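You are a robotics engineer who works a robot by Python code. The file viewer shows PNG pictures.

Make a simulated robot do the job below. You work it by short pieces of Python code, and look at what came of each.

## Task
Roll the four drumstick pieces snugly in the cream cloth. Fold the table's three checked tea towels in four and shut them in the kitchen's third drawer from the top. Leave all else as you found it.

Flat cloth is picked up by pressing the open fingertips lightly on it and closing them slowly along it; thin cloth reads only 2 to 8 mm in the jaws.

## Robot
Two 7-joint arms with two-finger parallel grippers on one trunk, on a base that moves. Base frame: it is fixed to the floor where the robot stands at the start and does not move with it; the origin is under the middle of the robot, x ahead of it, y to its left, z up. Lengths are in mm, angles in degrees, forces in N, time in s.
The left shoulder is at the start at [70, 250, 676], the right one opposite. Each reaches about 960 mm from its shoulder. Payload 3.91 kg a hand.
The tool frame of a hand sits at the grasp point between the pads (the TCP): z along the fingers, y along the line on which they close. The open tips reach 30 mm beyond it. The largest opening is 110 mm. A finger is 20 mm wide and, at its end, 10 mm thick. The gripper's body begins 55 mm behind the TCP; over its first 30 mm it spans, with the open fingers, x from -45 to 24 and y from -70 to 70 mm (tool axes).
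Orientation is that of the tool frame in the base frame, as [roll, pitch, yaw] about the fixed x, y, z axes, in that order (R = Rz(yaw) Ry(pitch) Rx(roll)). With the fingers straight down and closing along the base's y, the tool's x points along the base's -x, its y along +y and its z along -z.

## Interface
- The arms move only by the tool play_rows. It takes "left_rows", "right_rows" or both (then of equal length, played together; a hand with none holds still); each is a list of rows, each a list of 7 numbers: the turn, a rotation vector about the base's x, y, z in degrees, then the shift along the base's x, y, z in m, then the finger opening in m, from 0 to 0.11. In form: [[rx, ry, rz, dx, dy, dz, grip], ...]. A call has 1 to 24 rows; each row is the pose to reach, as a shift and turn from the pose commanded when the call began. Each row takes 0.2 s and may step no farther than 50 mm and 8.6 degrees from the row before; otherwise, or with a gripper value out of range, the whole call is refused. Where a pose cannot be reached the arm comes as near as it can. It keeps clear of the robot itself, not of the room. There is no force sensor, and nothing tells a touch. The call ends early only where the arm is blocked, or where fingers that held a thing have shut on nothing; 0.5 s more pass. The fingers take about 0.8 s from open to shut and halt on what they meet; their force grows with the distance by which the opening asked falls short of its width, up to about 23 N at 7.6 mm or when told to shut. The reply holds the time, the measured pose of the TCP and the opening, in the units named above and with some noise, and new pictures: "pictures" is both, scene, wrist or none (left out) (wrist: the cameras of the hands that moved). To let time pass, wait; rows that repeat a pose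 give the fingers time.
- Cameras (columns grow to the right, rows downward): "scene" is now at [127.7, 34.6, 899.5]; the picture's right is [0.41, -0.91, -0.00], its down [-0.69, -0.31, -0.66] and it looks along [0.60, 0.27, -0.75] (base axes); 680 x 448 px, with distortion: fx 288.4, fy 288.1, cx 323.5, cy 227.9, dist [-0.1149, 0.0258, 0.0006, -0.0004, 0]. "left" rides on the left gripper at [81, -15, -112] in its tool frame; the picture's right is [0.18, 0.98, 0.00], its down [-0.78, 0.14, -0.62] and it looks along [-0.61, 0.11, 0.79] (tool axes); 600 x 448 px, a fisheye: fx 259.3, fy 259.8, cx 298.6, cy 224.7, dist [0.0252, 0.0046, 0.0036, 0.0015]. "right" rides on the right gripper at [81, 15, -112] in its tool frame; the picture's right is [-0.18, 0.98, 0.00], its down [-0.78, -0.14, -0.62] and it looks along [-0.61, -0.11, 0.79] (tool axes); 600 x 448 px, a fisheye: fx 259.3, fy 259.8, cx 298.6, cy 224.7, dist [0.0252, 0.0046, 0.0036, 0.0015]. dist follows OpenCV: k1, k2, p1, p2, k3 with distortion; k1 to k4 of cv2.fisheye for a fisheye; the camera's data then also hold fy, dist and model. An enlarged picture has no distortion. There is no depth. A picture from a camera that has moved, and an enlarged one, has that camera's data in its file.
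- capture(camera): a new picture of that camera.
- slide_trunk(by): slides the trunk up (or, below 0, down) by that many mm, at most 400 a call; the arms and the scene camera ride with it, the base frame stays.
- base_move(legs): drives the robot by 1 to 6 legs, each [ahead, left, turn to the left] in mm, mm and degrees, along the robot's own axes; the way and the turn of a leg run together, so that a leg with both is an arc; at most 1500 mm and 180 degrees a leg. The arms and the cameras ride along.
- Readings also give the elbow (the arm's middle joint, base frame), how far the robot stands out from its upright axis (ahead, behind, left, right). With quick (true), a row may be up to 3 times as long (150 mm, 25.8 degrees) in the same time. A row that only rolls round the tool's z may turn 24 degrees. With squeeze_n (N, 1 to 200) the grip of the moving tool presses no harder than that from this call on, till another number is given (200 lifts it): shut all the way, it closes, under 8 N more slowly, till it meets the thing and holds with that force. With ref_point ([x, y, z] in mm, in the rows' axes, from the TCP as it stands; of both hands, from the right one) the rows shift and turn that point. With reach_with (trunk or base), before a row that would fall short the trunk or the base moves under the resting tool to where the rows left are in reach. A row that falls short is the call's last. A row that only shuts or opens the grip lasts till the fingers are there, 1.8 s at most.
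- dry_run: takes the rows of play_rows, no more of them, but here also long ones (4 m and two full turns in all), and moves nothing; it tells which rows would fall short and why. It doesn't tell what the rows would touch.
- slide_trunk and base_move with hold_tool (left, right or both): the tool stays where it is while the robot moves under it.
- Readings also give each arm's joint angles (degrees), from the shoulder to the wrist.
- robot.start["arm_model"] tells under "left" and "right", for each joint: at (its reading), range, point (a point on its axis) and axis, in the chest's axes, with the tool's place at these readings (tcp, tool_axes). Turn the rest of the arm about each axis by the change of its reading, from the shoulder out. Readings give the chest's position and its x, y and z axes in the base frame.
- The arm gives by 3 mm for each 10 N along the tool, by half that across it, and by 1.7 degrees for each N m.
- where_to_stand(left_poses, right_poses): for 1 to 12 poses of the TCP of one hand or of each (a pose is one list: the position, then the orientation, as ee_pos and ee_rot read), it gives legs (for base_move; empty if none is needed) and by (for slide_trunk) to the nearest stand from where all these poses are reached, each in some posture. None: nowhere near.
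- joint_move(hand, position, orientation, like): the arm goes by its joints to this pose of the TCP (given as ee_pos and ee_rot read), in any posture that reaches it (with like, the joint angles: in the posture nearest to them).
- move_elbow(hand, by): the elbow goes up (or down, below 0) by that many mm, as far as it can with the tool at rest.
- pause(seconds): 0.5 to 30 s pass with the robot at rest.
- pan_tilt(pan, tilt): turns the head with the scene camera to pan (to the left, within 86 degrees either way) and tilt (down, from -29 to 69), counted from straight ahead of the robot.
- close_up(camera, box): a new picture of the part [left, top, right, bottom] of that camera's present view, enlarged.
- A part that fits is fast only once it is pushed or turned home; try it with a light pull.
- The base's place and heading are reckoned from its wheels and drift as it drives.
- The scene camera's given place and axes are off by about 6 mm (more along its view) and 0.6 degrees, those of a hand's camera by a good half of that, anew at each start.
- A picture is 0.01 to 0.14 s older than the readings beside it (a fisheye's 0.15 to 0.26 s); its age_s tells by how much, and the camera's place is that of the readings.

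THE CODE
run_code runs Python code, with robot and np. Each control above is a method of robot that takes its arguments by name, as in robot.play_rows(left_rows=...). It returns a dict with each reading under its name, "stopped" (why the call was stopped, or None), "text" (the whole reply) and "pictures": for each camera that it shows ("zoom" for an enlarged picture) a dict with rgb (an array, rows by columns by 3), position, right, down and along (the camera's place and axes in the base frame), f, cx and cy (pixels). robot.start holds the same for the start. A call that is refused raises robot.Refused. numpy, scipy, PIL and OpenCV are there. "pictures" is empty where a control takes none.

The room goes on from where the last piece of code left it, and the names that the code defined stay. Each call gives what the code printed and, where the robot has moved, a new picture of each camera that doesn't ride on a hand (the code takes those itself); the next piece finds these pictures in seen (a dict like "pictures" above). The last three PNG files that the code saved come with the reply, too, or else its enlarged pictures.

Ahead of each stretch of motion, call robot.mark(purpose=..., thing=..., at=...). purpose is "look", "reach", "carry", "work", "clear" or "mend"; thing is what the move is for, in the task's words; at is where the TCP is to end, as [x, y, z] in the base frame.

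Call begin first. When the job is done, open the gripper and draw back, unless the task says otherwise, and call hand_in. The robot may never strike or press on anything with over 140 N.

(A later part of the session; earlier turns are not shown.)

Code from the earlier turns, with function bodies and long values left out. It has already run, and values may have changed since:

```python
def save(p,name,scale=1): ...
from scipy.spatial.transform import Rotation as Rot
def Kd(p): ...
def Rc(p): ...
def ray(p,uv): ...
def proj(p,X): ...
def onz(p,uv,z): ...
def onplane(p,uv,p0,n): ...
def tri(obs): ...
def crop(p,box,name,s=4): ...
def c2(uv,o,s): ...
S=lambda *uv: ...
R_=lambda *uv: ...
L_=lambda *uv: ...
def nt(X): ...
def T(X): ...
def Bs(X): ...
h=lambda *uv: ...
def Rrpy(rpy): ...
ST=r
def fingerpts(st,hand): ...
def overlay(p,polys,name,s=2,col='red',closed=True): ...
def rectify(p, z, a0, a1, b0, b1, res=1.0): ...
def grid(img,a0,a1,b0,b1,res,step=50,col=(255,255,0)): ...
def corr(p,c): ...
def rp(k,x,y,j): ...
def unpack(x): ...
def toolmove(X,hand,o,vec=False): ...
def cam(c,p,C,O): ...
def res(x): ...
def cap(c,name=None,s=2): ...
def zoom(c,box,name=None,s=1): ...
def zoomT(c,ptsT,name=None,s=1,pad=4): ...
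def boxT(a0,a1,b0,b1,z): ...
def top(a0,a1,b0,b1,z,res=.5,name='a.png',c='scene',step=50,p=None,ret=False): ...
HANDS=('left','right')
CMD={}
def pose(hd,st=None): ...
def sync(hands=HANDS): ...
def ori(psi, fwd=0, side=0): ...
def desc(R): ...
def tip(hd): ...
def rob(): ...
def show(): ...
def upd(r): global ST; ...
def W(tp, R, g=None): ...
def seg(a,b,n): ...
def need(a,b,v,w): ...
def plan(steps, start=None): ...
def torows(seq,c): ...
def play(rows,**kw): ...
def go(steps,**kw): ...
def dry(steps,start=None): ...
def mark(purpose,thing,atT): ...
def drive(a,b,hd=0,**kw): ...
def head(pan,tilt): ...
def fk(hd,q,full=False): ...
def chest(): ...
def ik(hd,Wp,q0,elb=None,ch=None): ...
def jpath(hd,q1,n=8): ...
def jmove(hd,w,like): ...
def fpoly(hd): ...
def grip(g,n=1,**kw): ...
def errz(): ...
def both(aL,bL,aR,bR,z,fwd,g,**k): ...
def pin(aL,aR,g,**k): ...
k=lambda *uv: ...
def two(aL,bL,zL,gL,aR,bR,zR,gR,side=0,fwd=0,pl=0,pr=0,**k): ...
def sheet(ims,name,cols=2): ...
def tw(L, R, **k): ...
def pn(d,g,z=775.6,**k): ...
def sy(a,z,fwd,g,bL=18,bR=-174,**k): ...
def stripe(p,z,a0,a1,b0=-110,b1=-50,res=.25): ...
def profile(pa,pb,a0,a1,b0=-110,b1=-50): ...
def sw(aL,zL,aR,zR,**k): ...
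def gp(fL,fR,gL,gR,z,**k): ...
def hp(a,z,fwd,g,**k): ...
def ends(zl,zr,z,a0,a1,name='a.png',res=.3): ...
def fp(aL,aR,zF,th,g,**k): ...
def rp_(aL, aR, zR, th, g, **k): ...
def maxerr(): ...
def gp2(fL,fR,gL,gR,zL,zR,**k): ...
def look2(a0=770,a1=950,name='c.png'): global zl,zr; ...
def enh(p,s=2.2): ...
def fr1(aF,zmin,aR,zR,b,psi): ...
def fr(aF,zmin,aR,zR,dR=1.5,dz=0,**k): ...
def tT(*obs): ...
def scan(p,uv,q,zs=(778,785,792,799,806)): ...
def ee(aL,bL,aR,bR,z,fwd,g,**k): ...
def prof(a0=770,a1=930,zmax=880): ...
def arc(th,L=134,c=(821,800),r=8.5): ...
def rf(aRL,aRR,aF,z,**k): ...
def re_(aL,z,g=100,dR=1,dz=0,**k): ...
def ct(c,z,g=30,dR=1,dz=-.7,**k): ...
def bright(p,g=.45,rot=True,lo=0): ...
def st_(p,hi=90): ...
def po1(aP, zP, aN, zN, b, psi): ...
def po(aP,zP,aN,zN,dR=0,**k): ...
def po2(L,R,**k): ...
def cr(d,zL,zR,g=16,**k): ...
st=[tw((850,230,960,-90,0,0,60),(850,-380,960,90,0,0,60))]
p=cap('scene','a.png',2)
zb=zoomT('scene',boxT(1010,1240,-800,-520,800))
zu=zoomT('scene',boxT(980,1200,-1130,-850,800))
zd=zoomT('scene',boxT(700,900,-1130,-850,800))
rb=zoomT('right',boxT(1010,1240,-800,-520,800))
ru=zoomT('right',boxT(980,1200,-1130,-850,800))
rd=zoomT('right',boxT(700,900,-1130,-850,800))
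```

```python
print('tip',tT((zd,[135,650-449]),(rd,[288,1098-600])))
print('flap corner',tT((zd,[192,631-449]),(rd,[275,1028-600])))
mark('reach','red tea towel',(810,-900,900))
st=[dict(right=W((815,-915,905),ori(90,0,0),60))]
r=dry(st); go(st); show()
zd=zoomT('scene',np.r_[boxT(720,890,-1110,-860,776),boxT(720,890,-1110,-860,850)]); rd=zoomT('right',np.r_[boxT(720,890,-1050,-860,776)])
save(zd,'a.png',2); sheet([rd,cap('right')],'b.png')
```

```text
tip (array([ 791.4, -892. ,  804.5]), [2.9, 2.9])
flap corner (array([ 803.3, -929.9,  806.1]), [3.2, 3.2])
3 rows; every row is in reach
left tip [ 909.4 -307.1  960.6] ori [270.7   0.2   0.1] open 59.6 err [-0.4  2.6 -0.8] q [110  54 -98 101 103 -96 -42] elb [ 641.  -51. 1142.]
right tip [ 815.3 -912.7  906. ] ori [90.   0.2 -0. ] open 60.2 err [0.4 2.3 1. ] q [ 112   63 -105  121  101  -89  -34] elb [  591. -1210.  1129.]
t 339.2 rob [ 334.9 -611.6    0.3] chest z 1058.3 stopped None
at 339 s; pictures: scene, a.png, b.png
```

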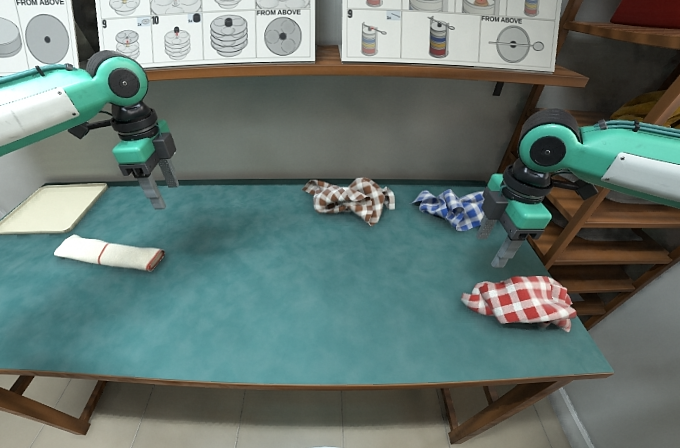

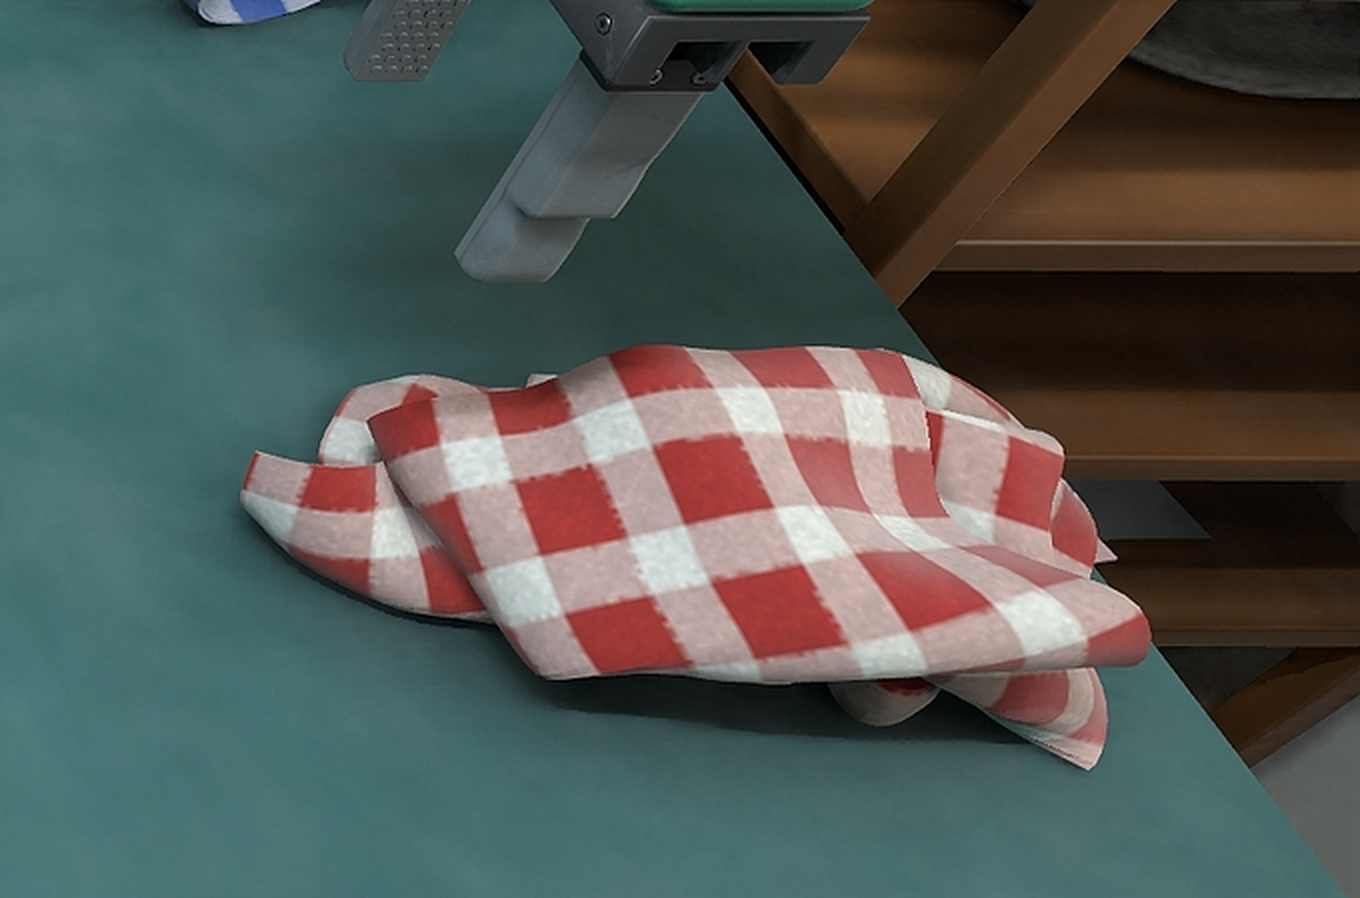

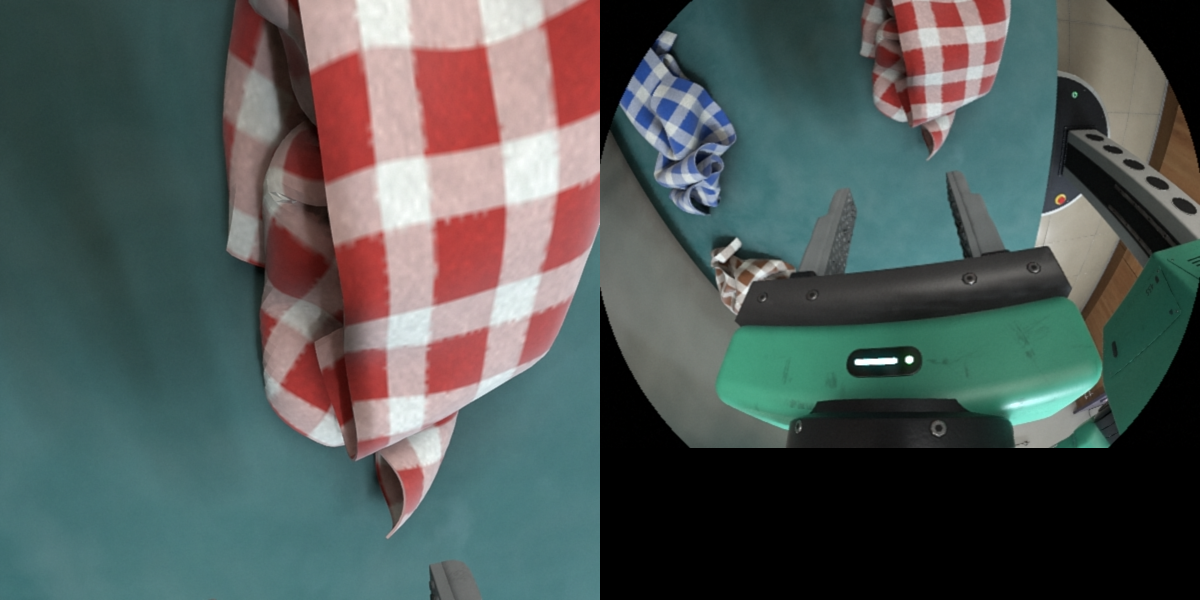

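```python
print('tip',tT((zd,[257/2,451/2]),(rd,[388,540])))
print('edge',tT((zd,[340/2,463/2]),(rd,[400,480])), tT((zd,[378/2,463/2]),(rd,[382,457])))
print('low',tT((zd,[242/2,495/2]),(rd,[393,522])))
print('flap',tT((zd,[369/2,420/2]),(rd,[355,461])))
for z in (790,800,810): print(z,T(onz(rd,[[388,540],[403,490],[380,457],[450,420]],z)).round().tolist())
```

```text
tip (array([ 790.8, -887.1,  809.8]), [0.1, 0.1])
edge (array([ 784.9, -911. ,  809.3]), [2.3, 2.3]) (array([ 789.1, -922.5,  806.5]), [0.3, 0.3])
low (array([ 787.1, -887.5,  792.4]), [0.2, 0.2])
flap (array([ 800.8, -923.7,  810.2]), [0.2, 0.2])
790 [[790.0, -878.0, 790.0], [781.0, -901.0, 790.0], [789.0, -917.0, 790.0], [758.0, -927.0, 790.0]]
800 [[791.0, -882.0, 800.0], [781.0, -905.0, 800.0], [790.0, -920.0, 800.0], [760.0, -930.0, 800.0]]
810 [[791.0, -887.0, 810.0], [782.0, -908.0, 810.0], [790.0, -924.0, 810.0], [762.0, -933.0, 810.0]]
at 339 s; pictures: none, as the robot has not moved
```

```python
mark('reach','red tea towel',(786,-897,792))
sync()
go([dict(right=W((787,-897,830),ori(90,0,0),40)),dict(right=W((786,-897,791),ori(90,0,0),34),v=20)],squeeze_n=200)
z1=zoomT('right',boxT(750,825,-940,-865,800)); 
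grip(dict(right=0)); show()
z2=zoomT('right',boxT(750,825,-940,-865,800)); sheet([z1,z2],'a.png')
```

```text
left tip [ 909.3 -307.   960.6] ori [270.7   0.2   0.1] open 59.6 err [-0.1  0.1  0. ] q [110  54 -98 101 103 -96 -42] elb [ 640.  -51. 1142.]
right tip [ 785.7 -897.8  790.8] ori [89.9  0.   0.1] open 1.9 err [-0.3 -0.7 -0.2] q [ 102   63 -112  127   87  -78  -27] elb [  600. -1210.  1091.]
t 341.2 rob [ 334.9 -611.6    0.3] chest z 1058.2 stopped None
at 341 s; pictures: scene, a.png
```

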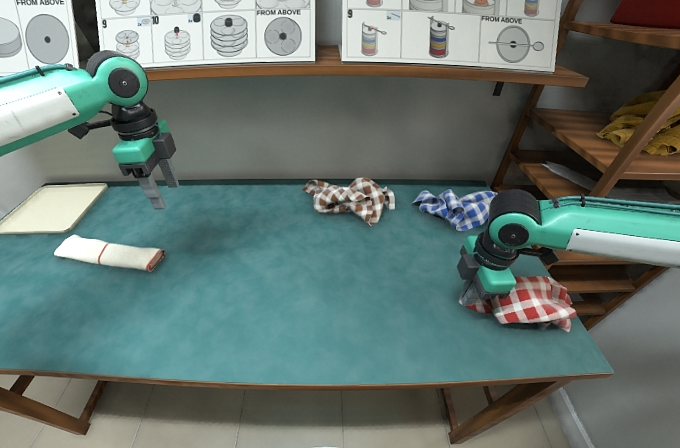

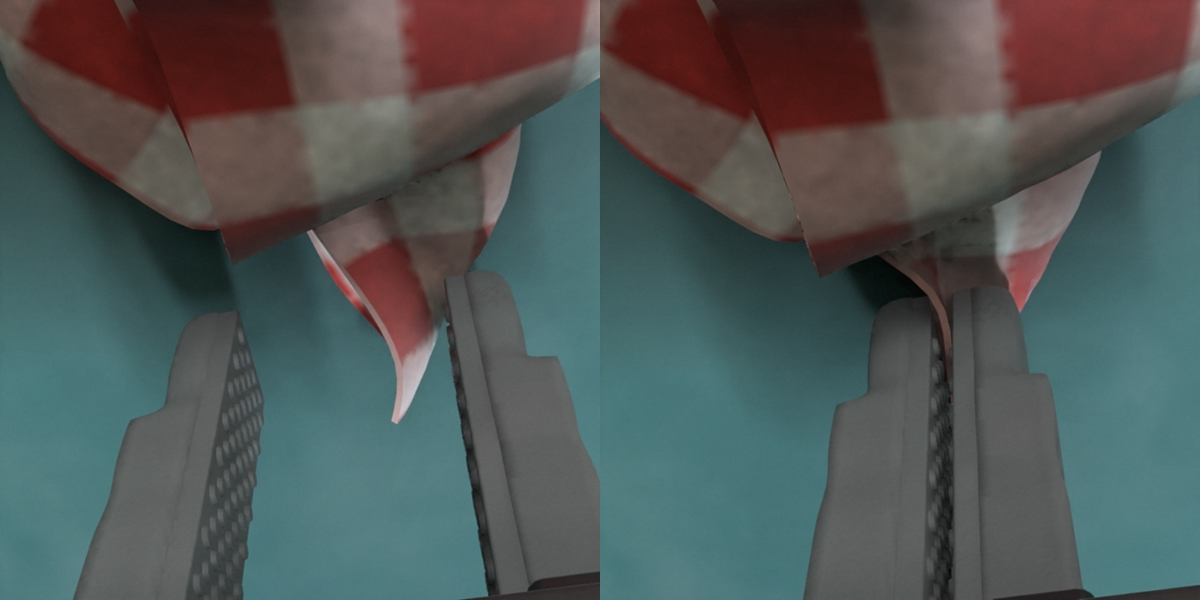

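```python
def sy_(g=None):
    gs={hd:CMD[hd][2] for hd in HANDS}; sync()
    for hd in HANDS: CMD[hd]=(*CMD[hd][:2],gs[hd])
def trunk(by,**kw):
    r=upd(robot.slide_trunk(by=by,**kw)); sy_(); return r
mark('carry','red tea towel',(790,-700,1190))
st=[dict(right=W((786,-870,850),ori(80,0,0),0),v=30),dict(right=W((790,-740,1000),ori(0,0,0),0),left=W((850,-330,900),ori(-90,0,0),70))]
r=dry(st); go(st)
trunk(180); show()
p=cap('scene','a.png',2)
```

```text
13 rows; every row is in reach
left tip [ 851.4 -330.  1078.7] ori [270.2   0.1   0. ] open 68.6 err [0. 0. 0.] q [ 106   58 -100  115   99  -90  -34] elb [ 624.  -34. 1299.]
right tip [ 790.4 -739.9 1178.6] ori [360.    0.3   0.2] open 1.9 err [0. 0. 0.] q [ 123   38 -102  118  117  -87   76] elb [  680. -1095.  1413.]
t 348.0 rob [ 334.9 -611.6    0.3] chest z 1238.2 stopped None
at 348 s; pictures: scene, a.png
```

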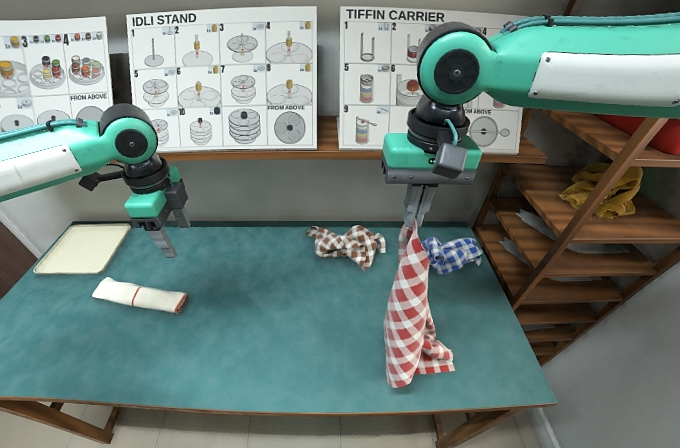

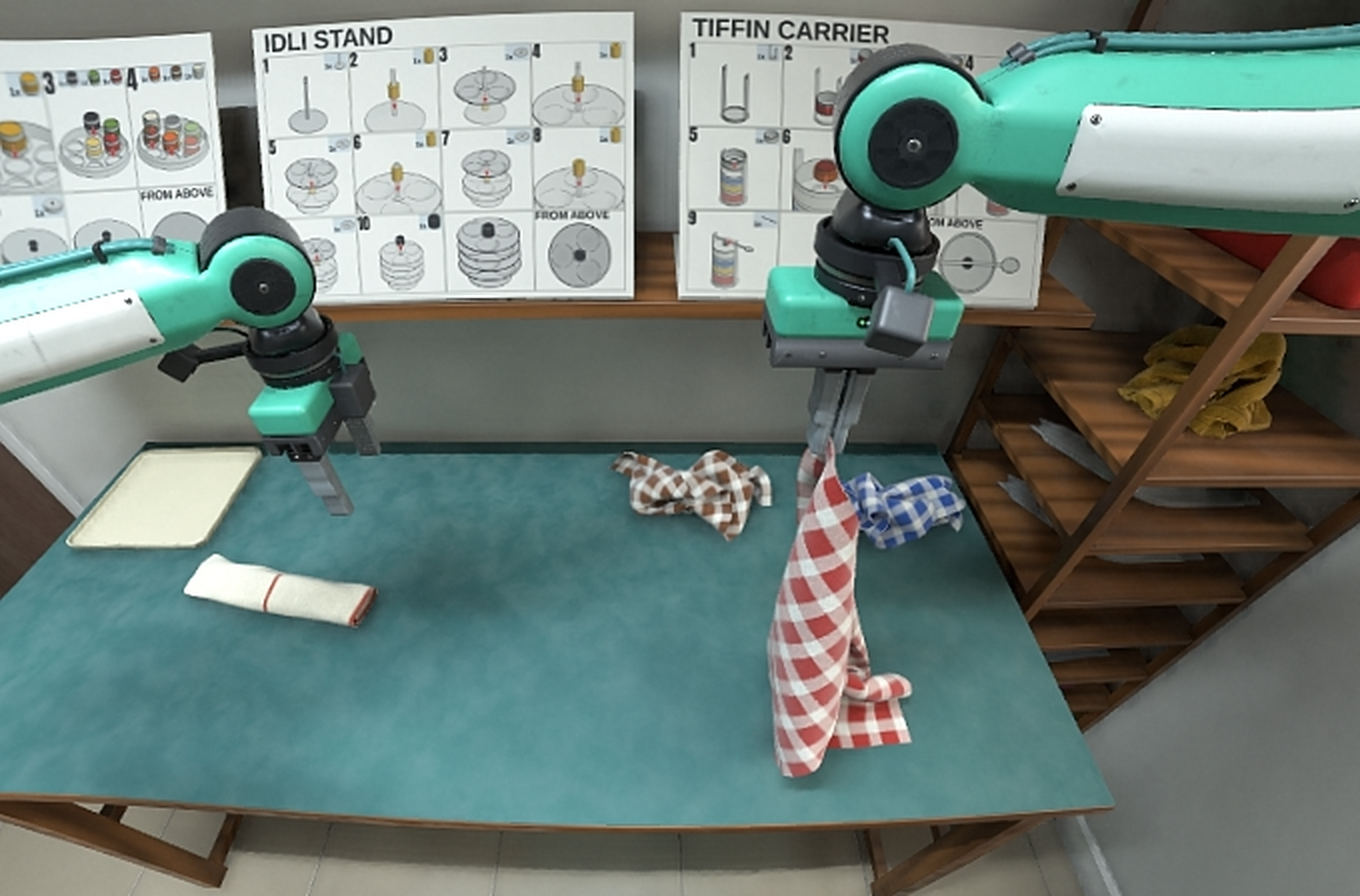

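```python
bx=np.r_[boxT(680,850,-860,-660,776),boxT(740,850,-800,-680,1190)]
s1=zoomT('scene',bx); l1=zoomT('left',bx); 
sheet([s1,l1],'a.png'); sheet([cap('left'),cap('right')],'b.png')
s2=zoomT('scene',np.r_[boxT(680,850,-860,-680,776),boxT(680,850,-860,-680,900)],'c.png',2)
```

```text
at 353 s; pictures: a.png, b.png, c.png
```

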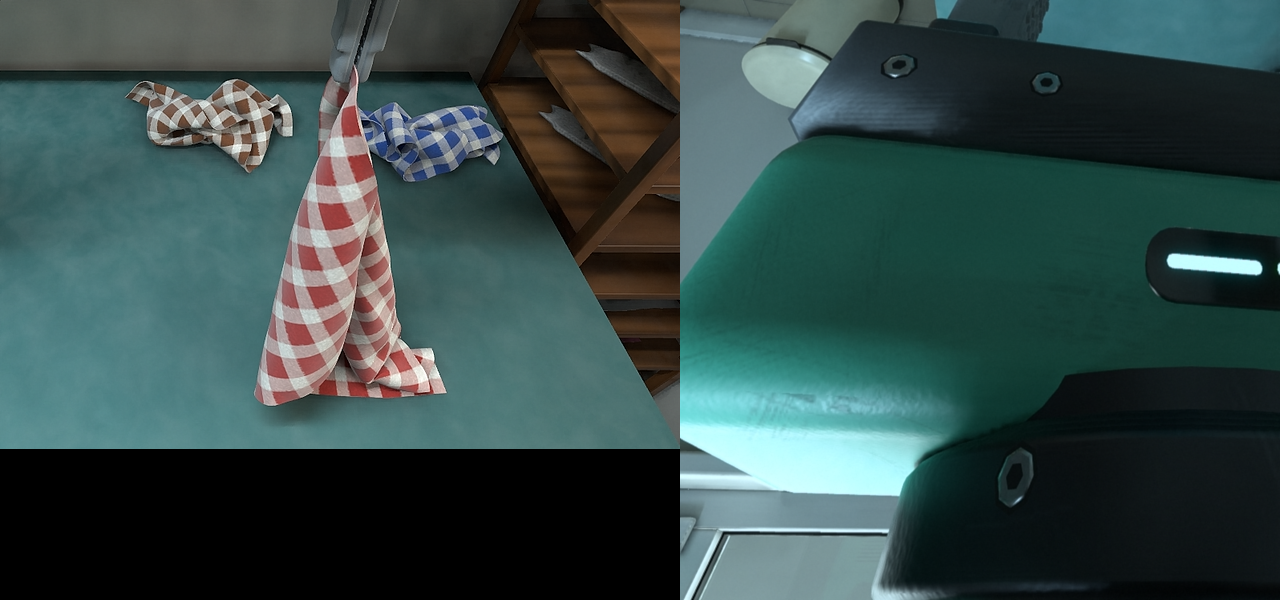

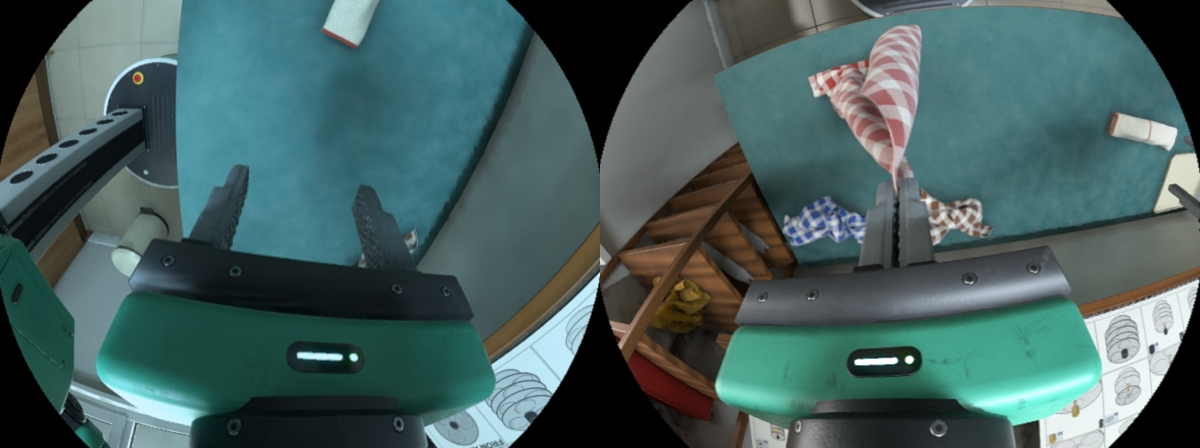

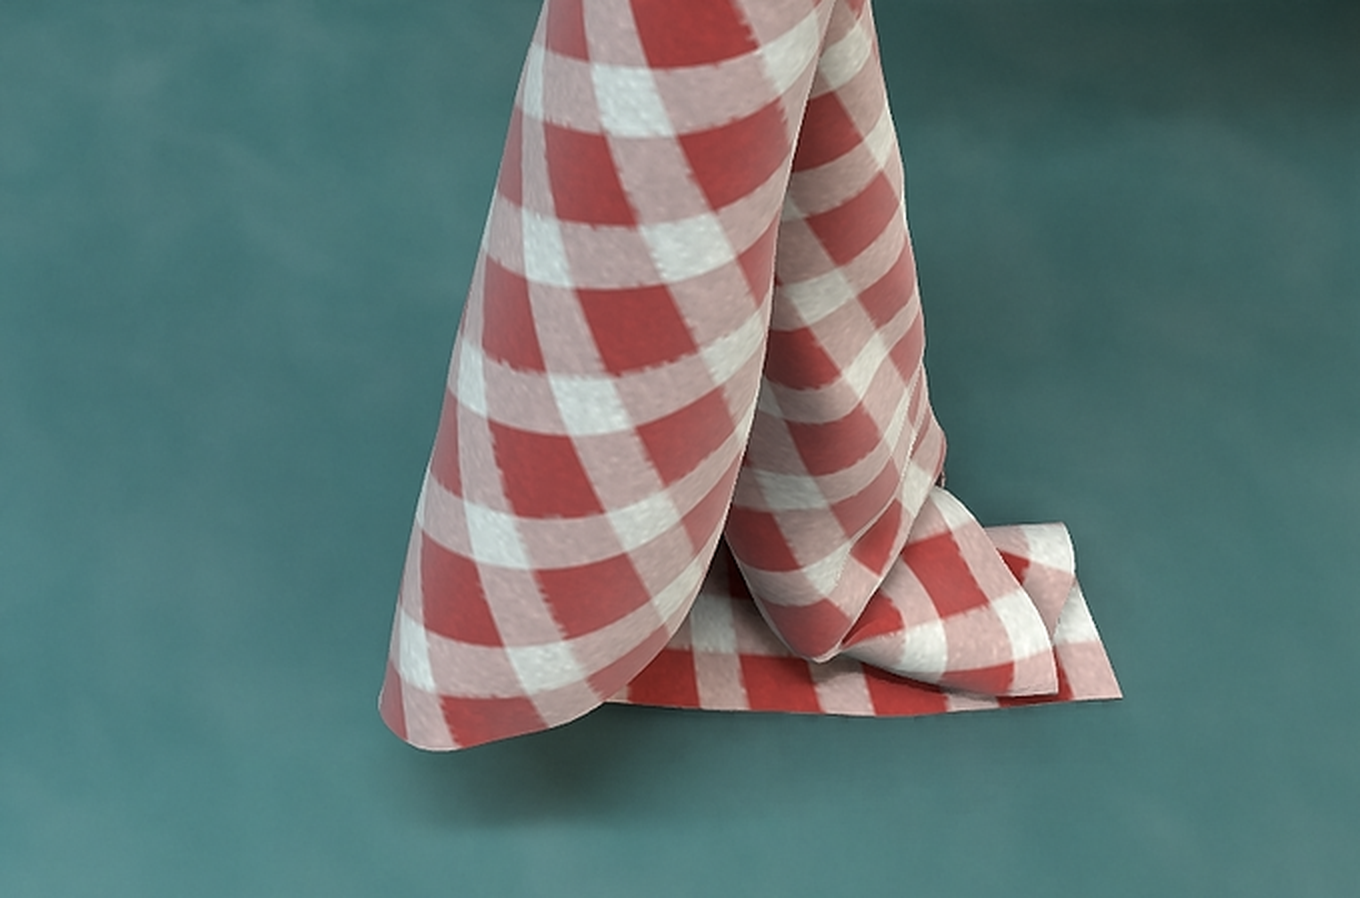

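```python
r1=zoomT('right',boxT(660,850,-880,-660,776)); save(r1,'a.png',1)
def Rz(d): return Rot.from_rotvec([0,0,np.radians(d)]).as_matrix()
def orh(hd,pitch,psi=0): return Rz(hd)@ori(psi,-pitch,0)
for z in (800,830,860,890): print(z,T(onz(s2,[[430/2,750/2],[380/2,705/2]],z)).round().tolist())
print('far corner',T(onz(s2,[[1122/2,698/2],[610/2,703/2]],777)).round().tolist())
for hd_,pi_ in ((-50,80),(-20,80),(-70,70)):
    w=W((700,-600,900),orh(hd_,pi_),70)
    print(hd_,pi_,[np.round(x) for x in ik('left',w,ST['left_joint angles'])])
```

```text
800 [[694.0, -715.0, 800.0], [706.0, -703.0, 800.0]]
830 [[685.0, -710.0, 830.0], [695.0, -699.0, 830.0]]
860 [[675.0, -706.0, 860.0], [685.0, -694.0, 860.0]]
890 [[665.0, -701.0, 890.0], [675.0, -690.0, 890.0]]
far corner [[715.0, -916.0, 777.0], [714.0, -772.0, 777.0]]
-50 80 [array([  43.,   48., -107.,  133.,  123.,   45.,  -84.]), np.float64(0.0), array([ 590.,  -76., 1029.])]
-20 80 [array([  46.,   27., -120.,  131.,  -51.,  -97.,   95.]), np.float64(0.0), array([ 662., -197.,  980.])]
-70 70 [array([ 13.,  50., -59., 132.,  42., -23.,  -7.]), np.float64(0.0), array([475., -69., 976.])]
at 353 s; pictures: a.png
```

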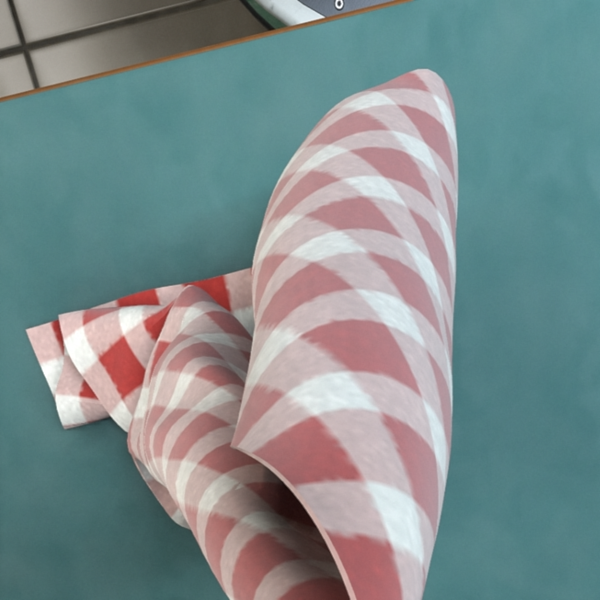

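```python
mark('carry','red tea towel',(800,-700,1350))
trunk(150)
st=[dict(right=W((815,-700,1350),ori(-30,0,0),0),left=W((760,-400,1120),Rz(-55)@ori(-15,-40,0),70)),
    dict(right=W((830,-680,1350),ori(-60,0,0),0),left=W((730,-480,1020),orh(-50,72),70))]
r=dry(st)
if 'every row' in r['text']:
    go(st); show()
    bx=np.r_[boxT(740,920,-780,-580,776),boxT(790,870,-720,-640,1350)]
    s1=zoomT('scene',bx); l1=zoomT('left',bx); 
    sheet([s1,l1],'a.png'); sheet([cap('left'),cap('right')],'b.png')
```

```text
11 rows; every row is in reach
left tip [ 729.8 -479.9 1020.9] ori [339.5 -63.1  46.7] open 68.6 err [-0.2  0.1  0.9] q [ 22  67 -78 131 -56 -20  98] elb [ 468.   -1. 1231.]
right tip [ 829.5 -679.9 1350.2] ori [300.3   0.1   0.4] open 1.9 err [-0.4  0.3  0.2] q [ 129   26 -109  106  124  -82  131] elb [  693. -1022.  1617.]
t 358.4 rob [ 334.9 -611.6    0.3] chest z 1388.9 stopped None
at 360 s; pictures: scene, a.png, b.png
```

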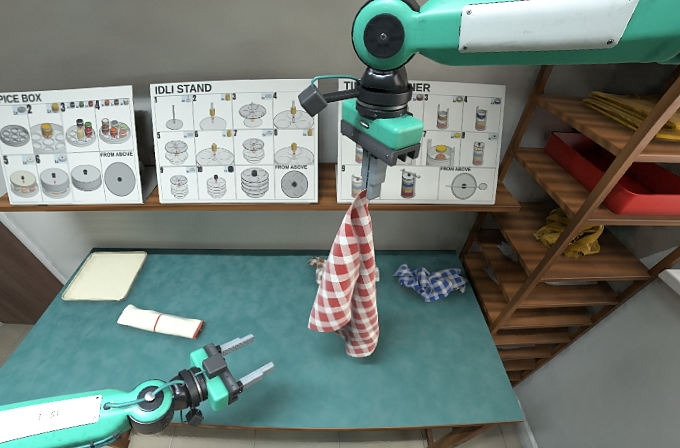

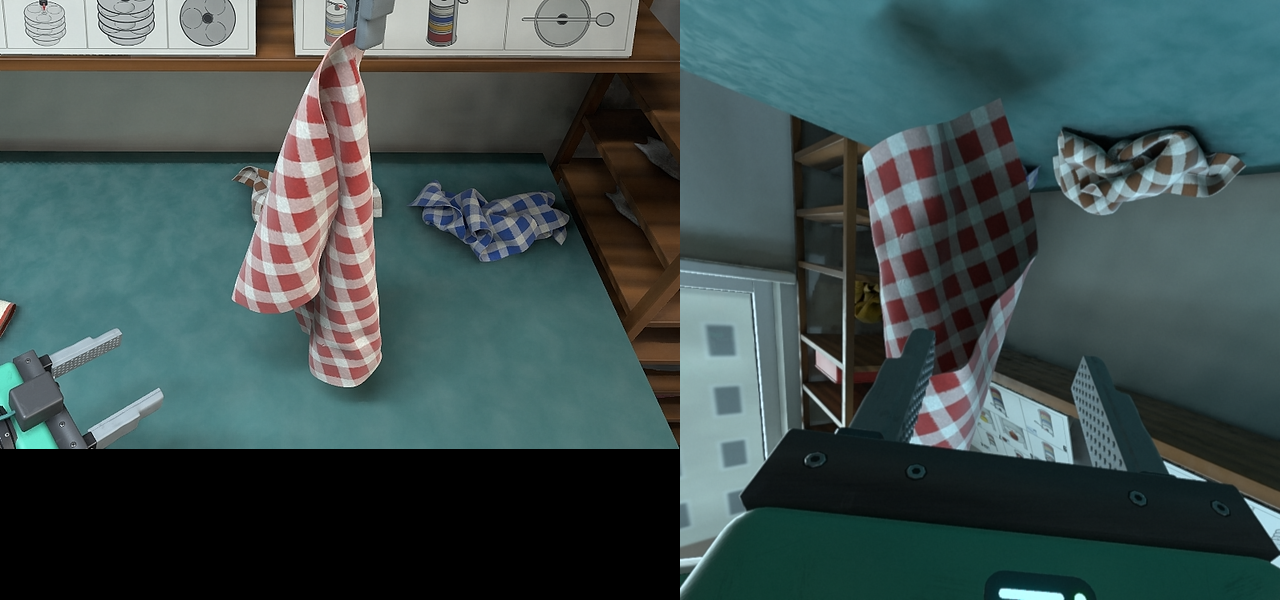

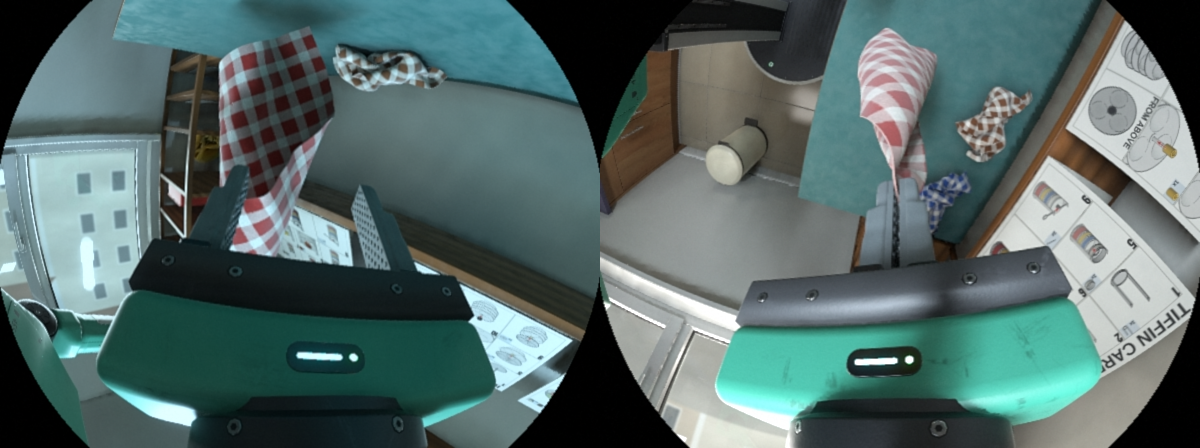

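```python
s1=zoomT('scene',np.r_[boxT(760,860,-720,-580,800),boxT(760,860,-720,-580,1120)],'a.png',2)
l1=zoom('left',[170,10,420,260]); 
sheet([bright(l1,.7)],'b.png')
r1=zoom('right',[220,10,380,200],'c.png',1)
```

```text
at 363 s; pictures: a.png, b.png, c.png
```

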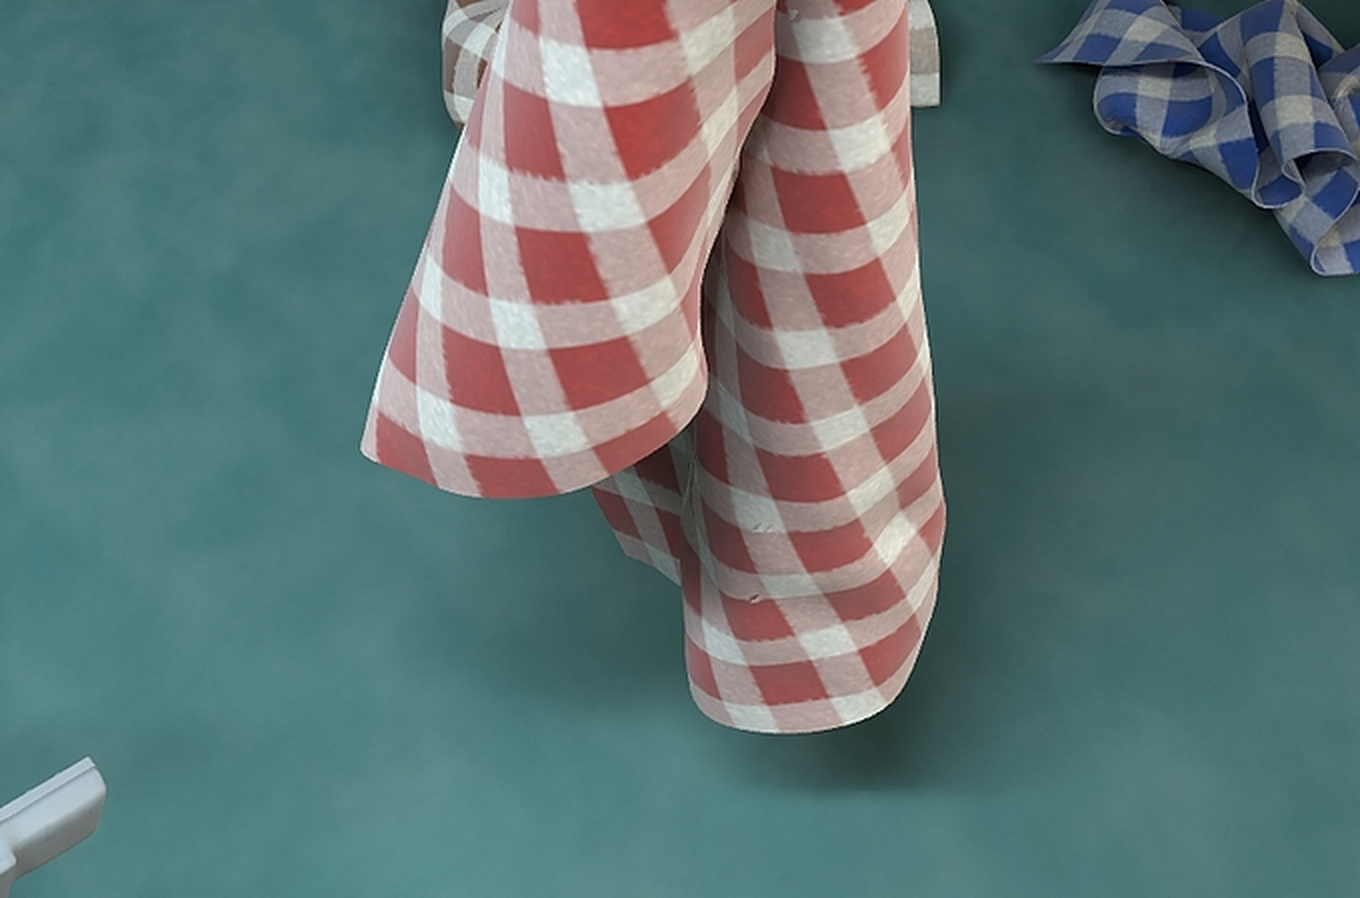

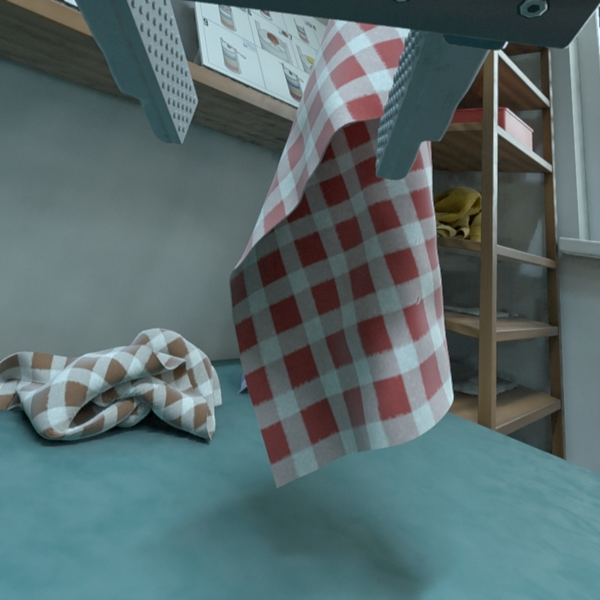

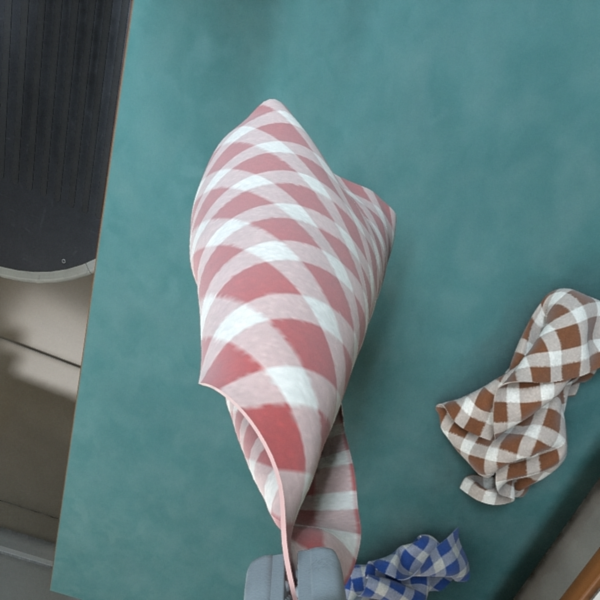

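```python
def un(uv,n=600): return [n-1-uv[0],n-1-uv[1]]
print('far corner',tT((s1,[626/2,553/2]),(l1,un([277,487]))))
print('lobe left tip',tT((s1,[362/2,452/2]),(r1,[272,100])))
for z in (1000,1030,1060,1090):
    X=onz(s1,[[362/2,452/2],[500/2,497/2],[640/2,462/2],[705/2,400/2]],z); print(z,T(X).round().tolist(),[un(u) for u in proj(l1,X).round().tolist()])
print(T(l1['position']))
```

```text
far corner (array([ 855. , -653. ,  828.9]), [1.3, 1.3])
lobe left tip (array([ 774.1, -571.3, 1052.2]), [1.1, 1.1])
1000 [[802.0, -567.0, 1000.0], [788.0, -607.0, 1000.0], [799.0, -648.0, 1000.0], [818.0, -669.0, 1000.0]] [[291.0, 211.0], [351.0, 223.0], [373.0, 229.0], [366.0, 229.0]]
1030 [[786.0, -569.0, 1030.0], [773.0, -607.0, 1030.0], [783.0, -646.0, 1030.0], [802.0, -666.0, 1030.0]] [[322.0, 161.0], [377.0, 176.0], [395.0, 186.0], [386.0, 190.0]]
1060 [[770.0, -571.0, 1060.0], [757.0, -607.0, 1060.0], [767.0, -644.0, 1060.0], [785.0, -663.0, 1060.0]] [[352.0, 112.0], [403.0, 128.0], [417.0, 143.0], [407.0, 149.0]]
1090 [[754.0, -573.0, 1090.0], [742.0, -607.0, 1090.0], [751.0, -642.0, 1090.0], [768.0, -659.0, 1090.0]] [[382.0, 62.0], [429.0, 80.0], [440.0, 99.0], [429.0, 108.0]]
[ 616.1 -369.3  988.6]
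at 363 s; pictures: none, as the robot has not moved
```

```python
mark('reach','red tea towel',(790,-655,1060))
st=[dict(left=W((738,-585,1012),orh(-48,92),100))]
r=dry(st)
if 'every row' in r['text']:
    go(st); show()
    l1=zoom('left',[200,70,400,270]); 
    sheet([bright(l1,.6),bright(cap('left'),.7)],'b.png')
    s1=zoomT('scene',np.r_[boxT(740,860,-720,-560,980),boxT(740,860,-720,-560,1120)],'a.png',2)
```

```text
3 rows; every row is in reach
left tip [ 737.6 -585.6 1013.2] ori [  2.3 -93.3  47.7] open 99.5 err [-0.5 -0.7  1.1] q [ 12  46 -73 118 -97 -28 123] elb [ 466.  -87. 1105.]
right tip [ 829.6 -680.  1350.6] ori [300.3   0.1   0.4] open 1.9 err [-0.4  0.2  0.6] q [ 129   26 -109  106  124  -82  131] elb [  693. -1022.  1617.]
t 363.9 rob [ 334.9 -611.6    0.3] chest z 1389.2 stopped None
at 364 s; pictures: scene, b.png, a.png
```

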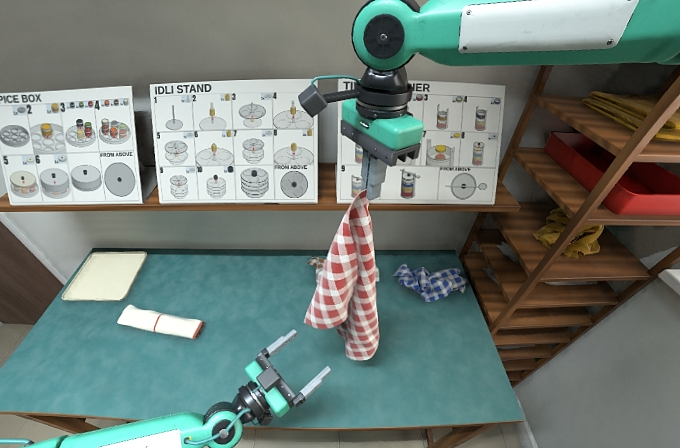

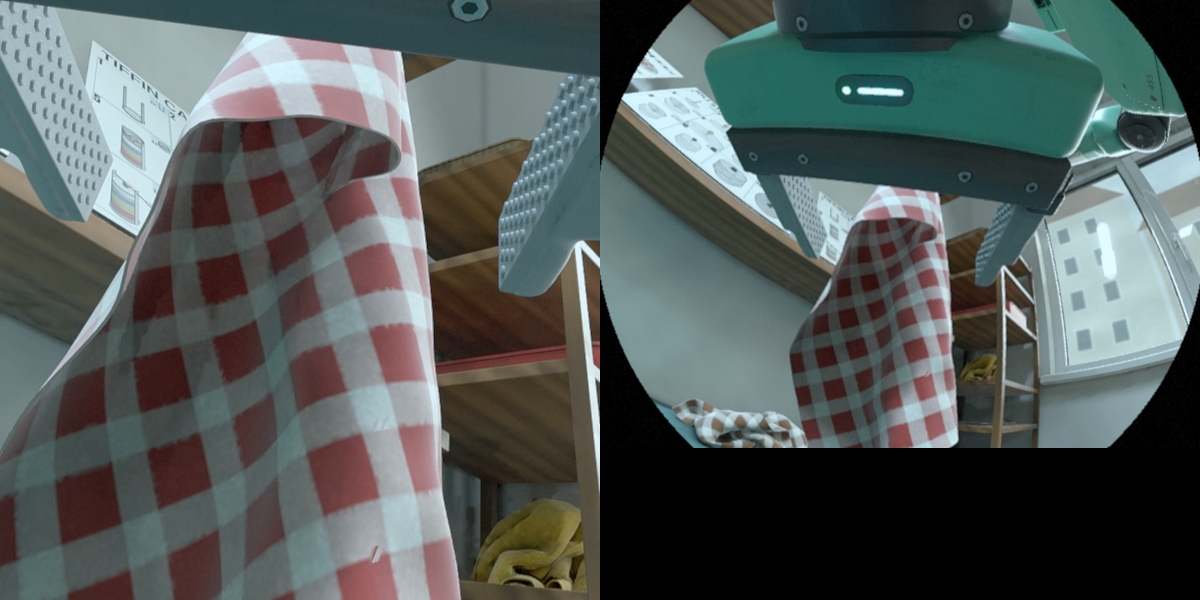

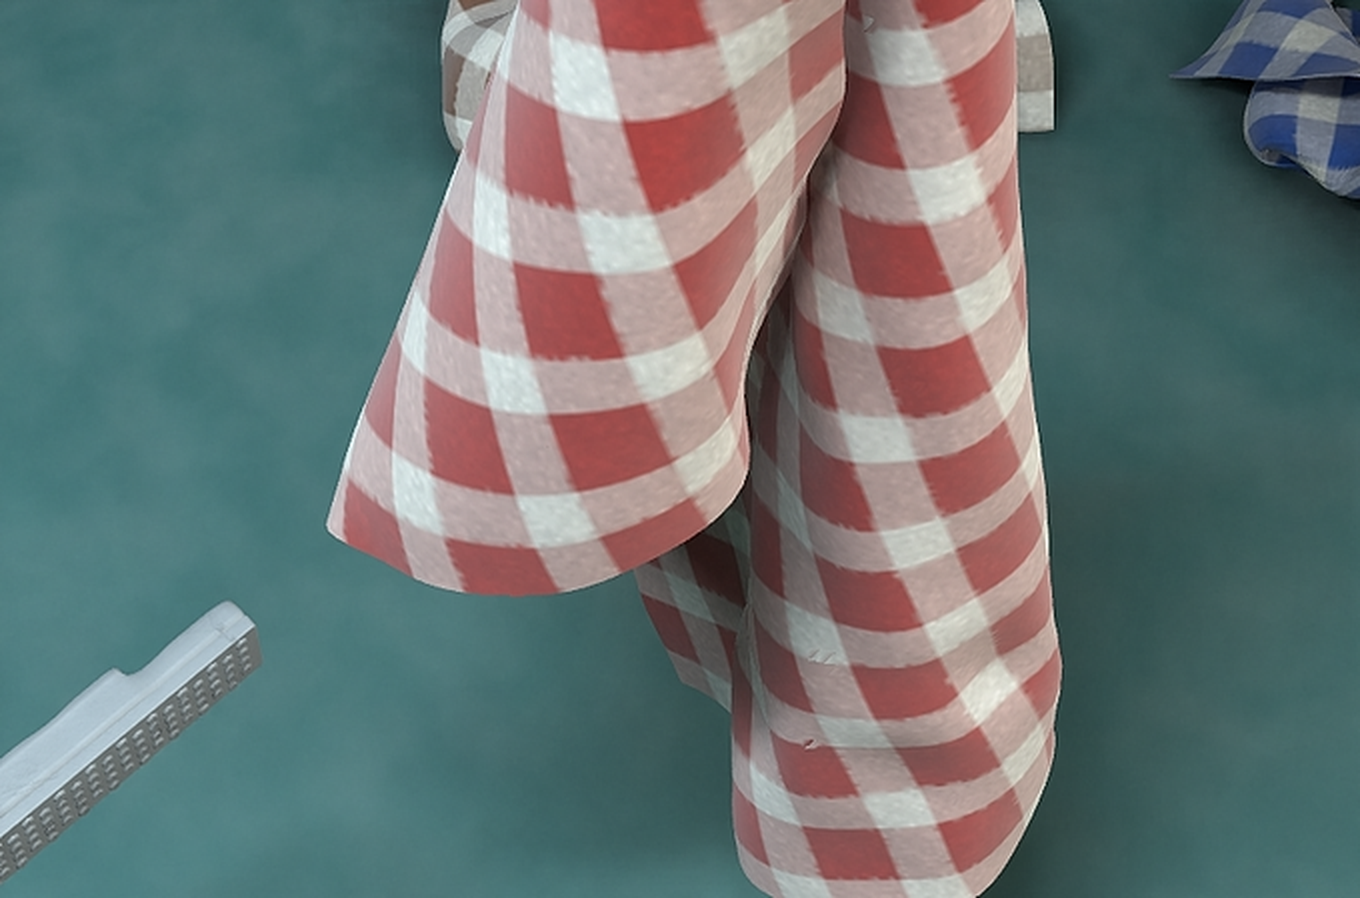

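```python
l2=zoom('left',[255,190,315,250]); 
sheet([bright(l2,.5),enh(dict(rgb=bright(l2,.5)),2)],'b.png')
l1=zoom('left',[200,70,400,270]); s1=zoomT('scene',np.r_[boxT(740,860,-720,-560,980),boxT(740,860,-720,-560,1120)])
sheet([bright(l1,.6),s1],'a.png')
print(T(l1['position']))
for z in (1050,1060,1070,1080):
    X=onz(s1,[[328/2,530/2],[510/2,596/2],[660/2,560/2],[742/2,490/2]],z); print(z,T(X).round().tolist(),[un(u) for u in proj(l1,X).round().tolist()])
```

```text
[ 633.9 -494.8  927.9]
1050 [[782.0, -567.0, 1050.0], [766.0, -607.0, 1050.0], [775.0, -640.0, 1050.0], [791.0, -659.0, 1050.0]] [[174.0, 122.0], [297.0, 177.0], [341.0, 233.0], [339.0, 268.0]]
1060 [[776.0, -568.0, 1060.0], [761.0, -607.0, 1060.0], [769.0, -639.0, 1060.0], [786.0, -658.0, 1060.0]] [[196.0, 94.0], [314.0, 148.0], [356.0, 205.0], [352.0, 241.0]]
1070 [[771.0, -568.0, 1070.0], [756.0, -607.0, 1070.0], [764.0, -639.0, 1070.0], [780.0, -657.0, 1070.0]] [[217.0, 66.0], [331.0, 120.0], [369.0, 178.0], [365.0, 214.0]]
1080 [[766.0, -569.0, 1080.0], [751.0, -607.0, 1080.0], [759.0, -638.0, 1080.0], [775.0, -656.0, 1080.0]] [[238.0, 40.0], [346.0, 93.0], [383.0, 151.0], [378.0, 189.0]]
at 364 s; pictures: b.png, a.png
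```

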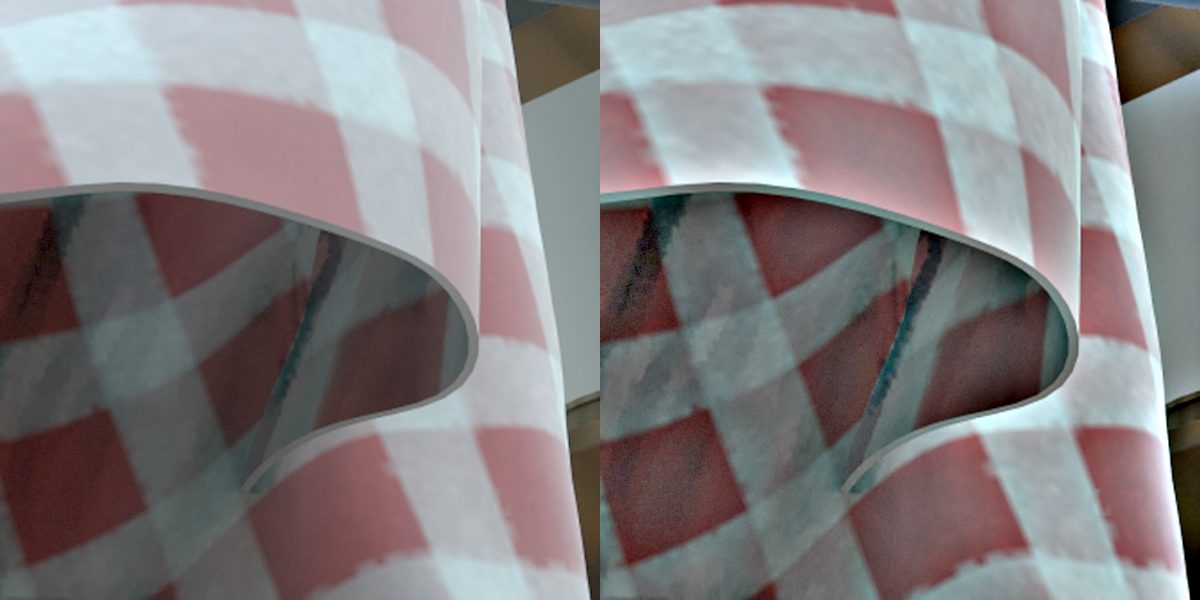

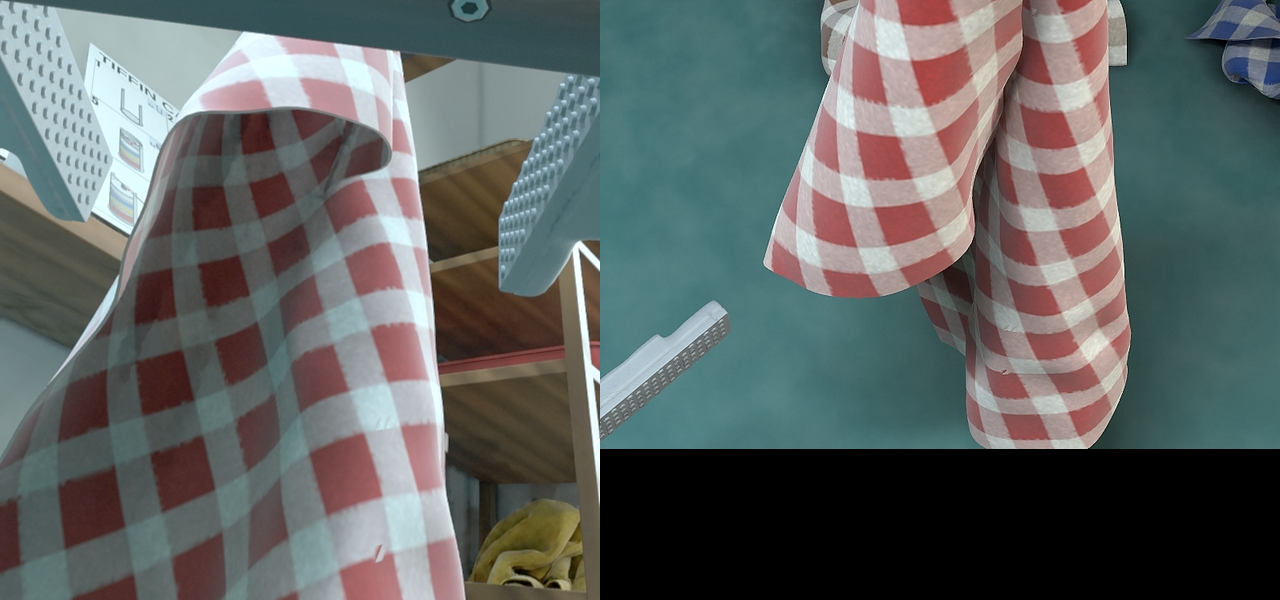

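```python
mark('work','red tea towel',(880,-660,1350))
st=[dict(right=W((880,-660,1350),orh(0,75),0),left=W((730,-600,1020),orh(-25,90),80))]
r=dry(st)
if 'every row' in r['text']:
    go(st); upd(robot.pause(seconds=1)); show()
    l1=zoom('left',[180,40,420,280]); 
    sheet([bright(l1,.6),bright(cap('left'),.7)],'b.png')
    s1=zoomT('scene',np.r_[boxT(800,980,-740,-580,800),boxT(800,960,-740,-580,1200)],'a.png',2)
```

```text
12 rows; every row is in reach
left tip [ 729.1 -599.7 1021.3] ori [  0.  -90.2  24.8] open 79.5 err [-1.   0.2  1.2] q [ -1  33 -68 121 -80 -46  91] elb [ 405. -159. 1045.]
right tip [ 879.7 -659.7 1350.5] ori [  0.2 -75.2   0.2] open 1.9 err [-0.3  0.4  0.4] q [ 139    9 -129  136   41  -83  139] elb [ 675. -910. 1681.]
t 368.4 rob [ 334.9 -611.6    0.3] chest z 1389.3 stopped None
at 369 s; pictures: scene, b.png, a.png
```

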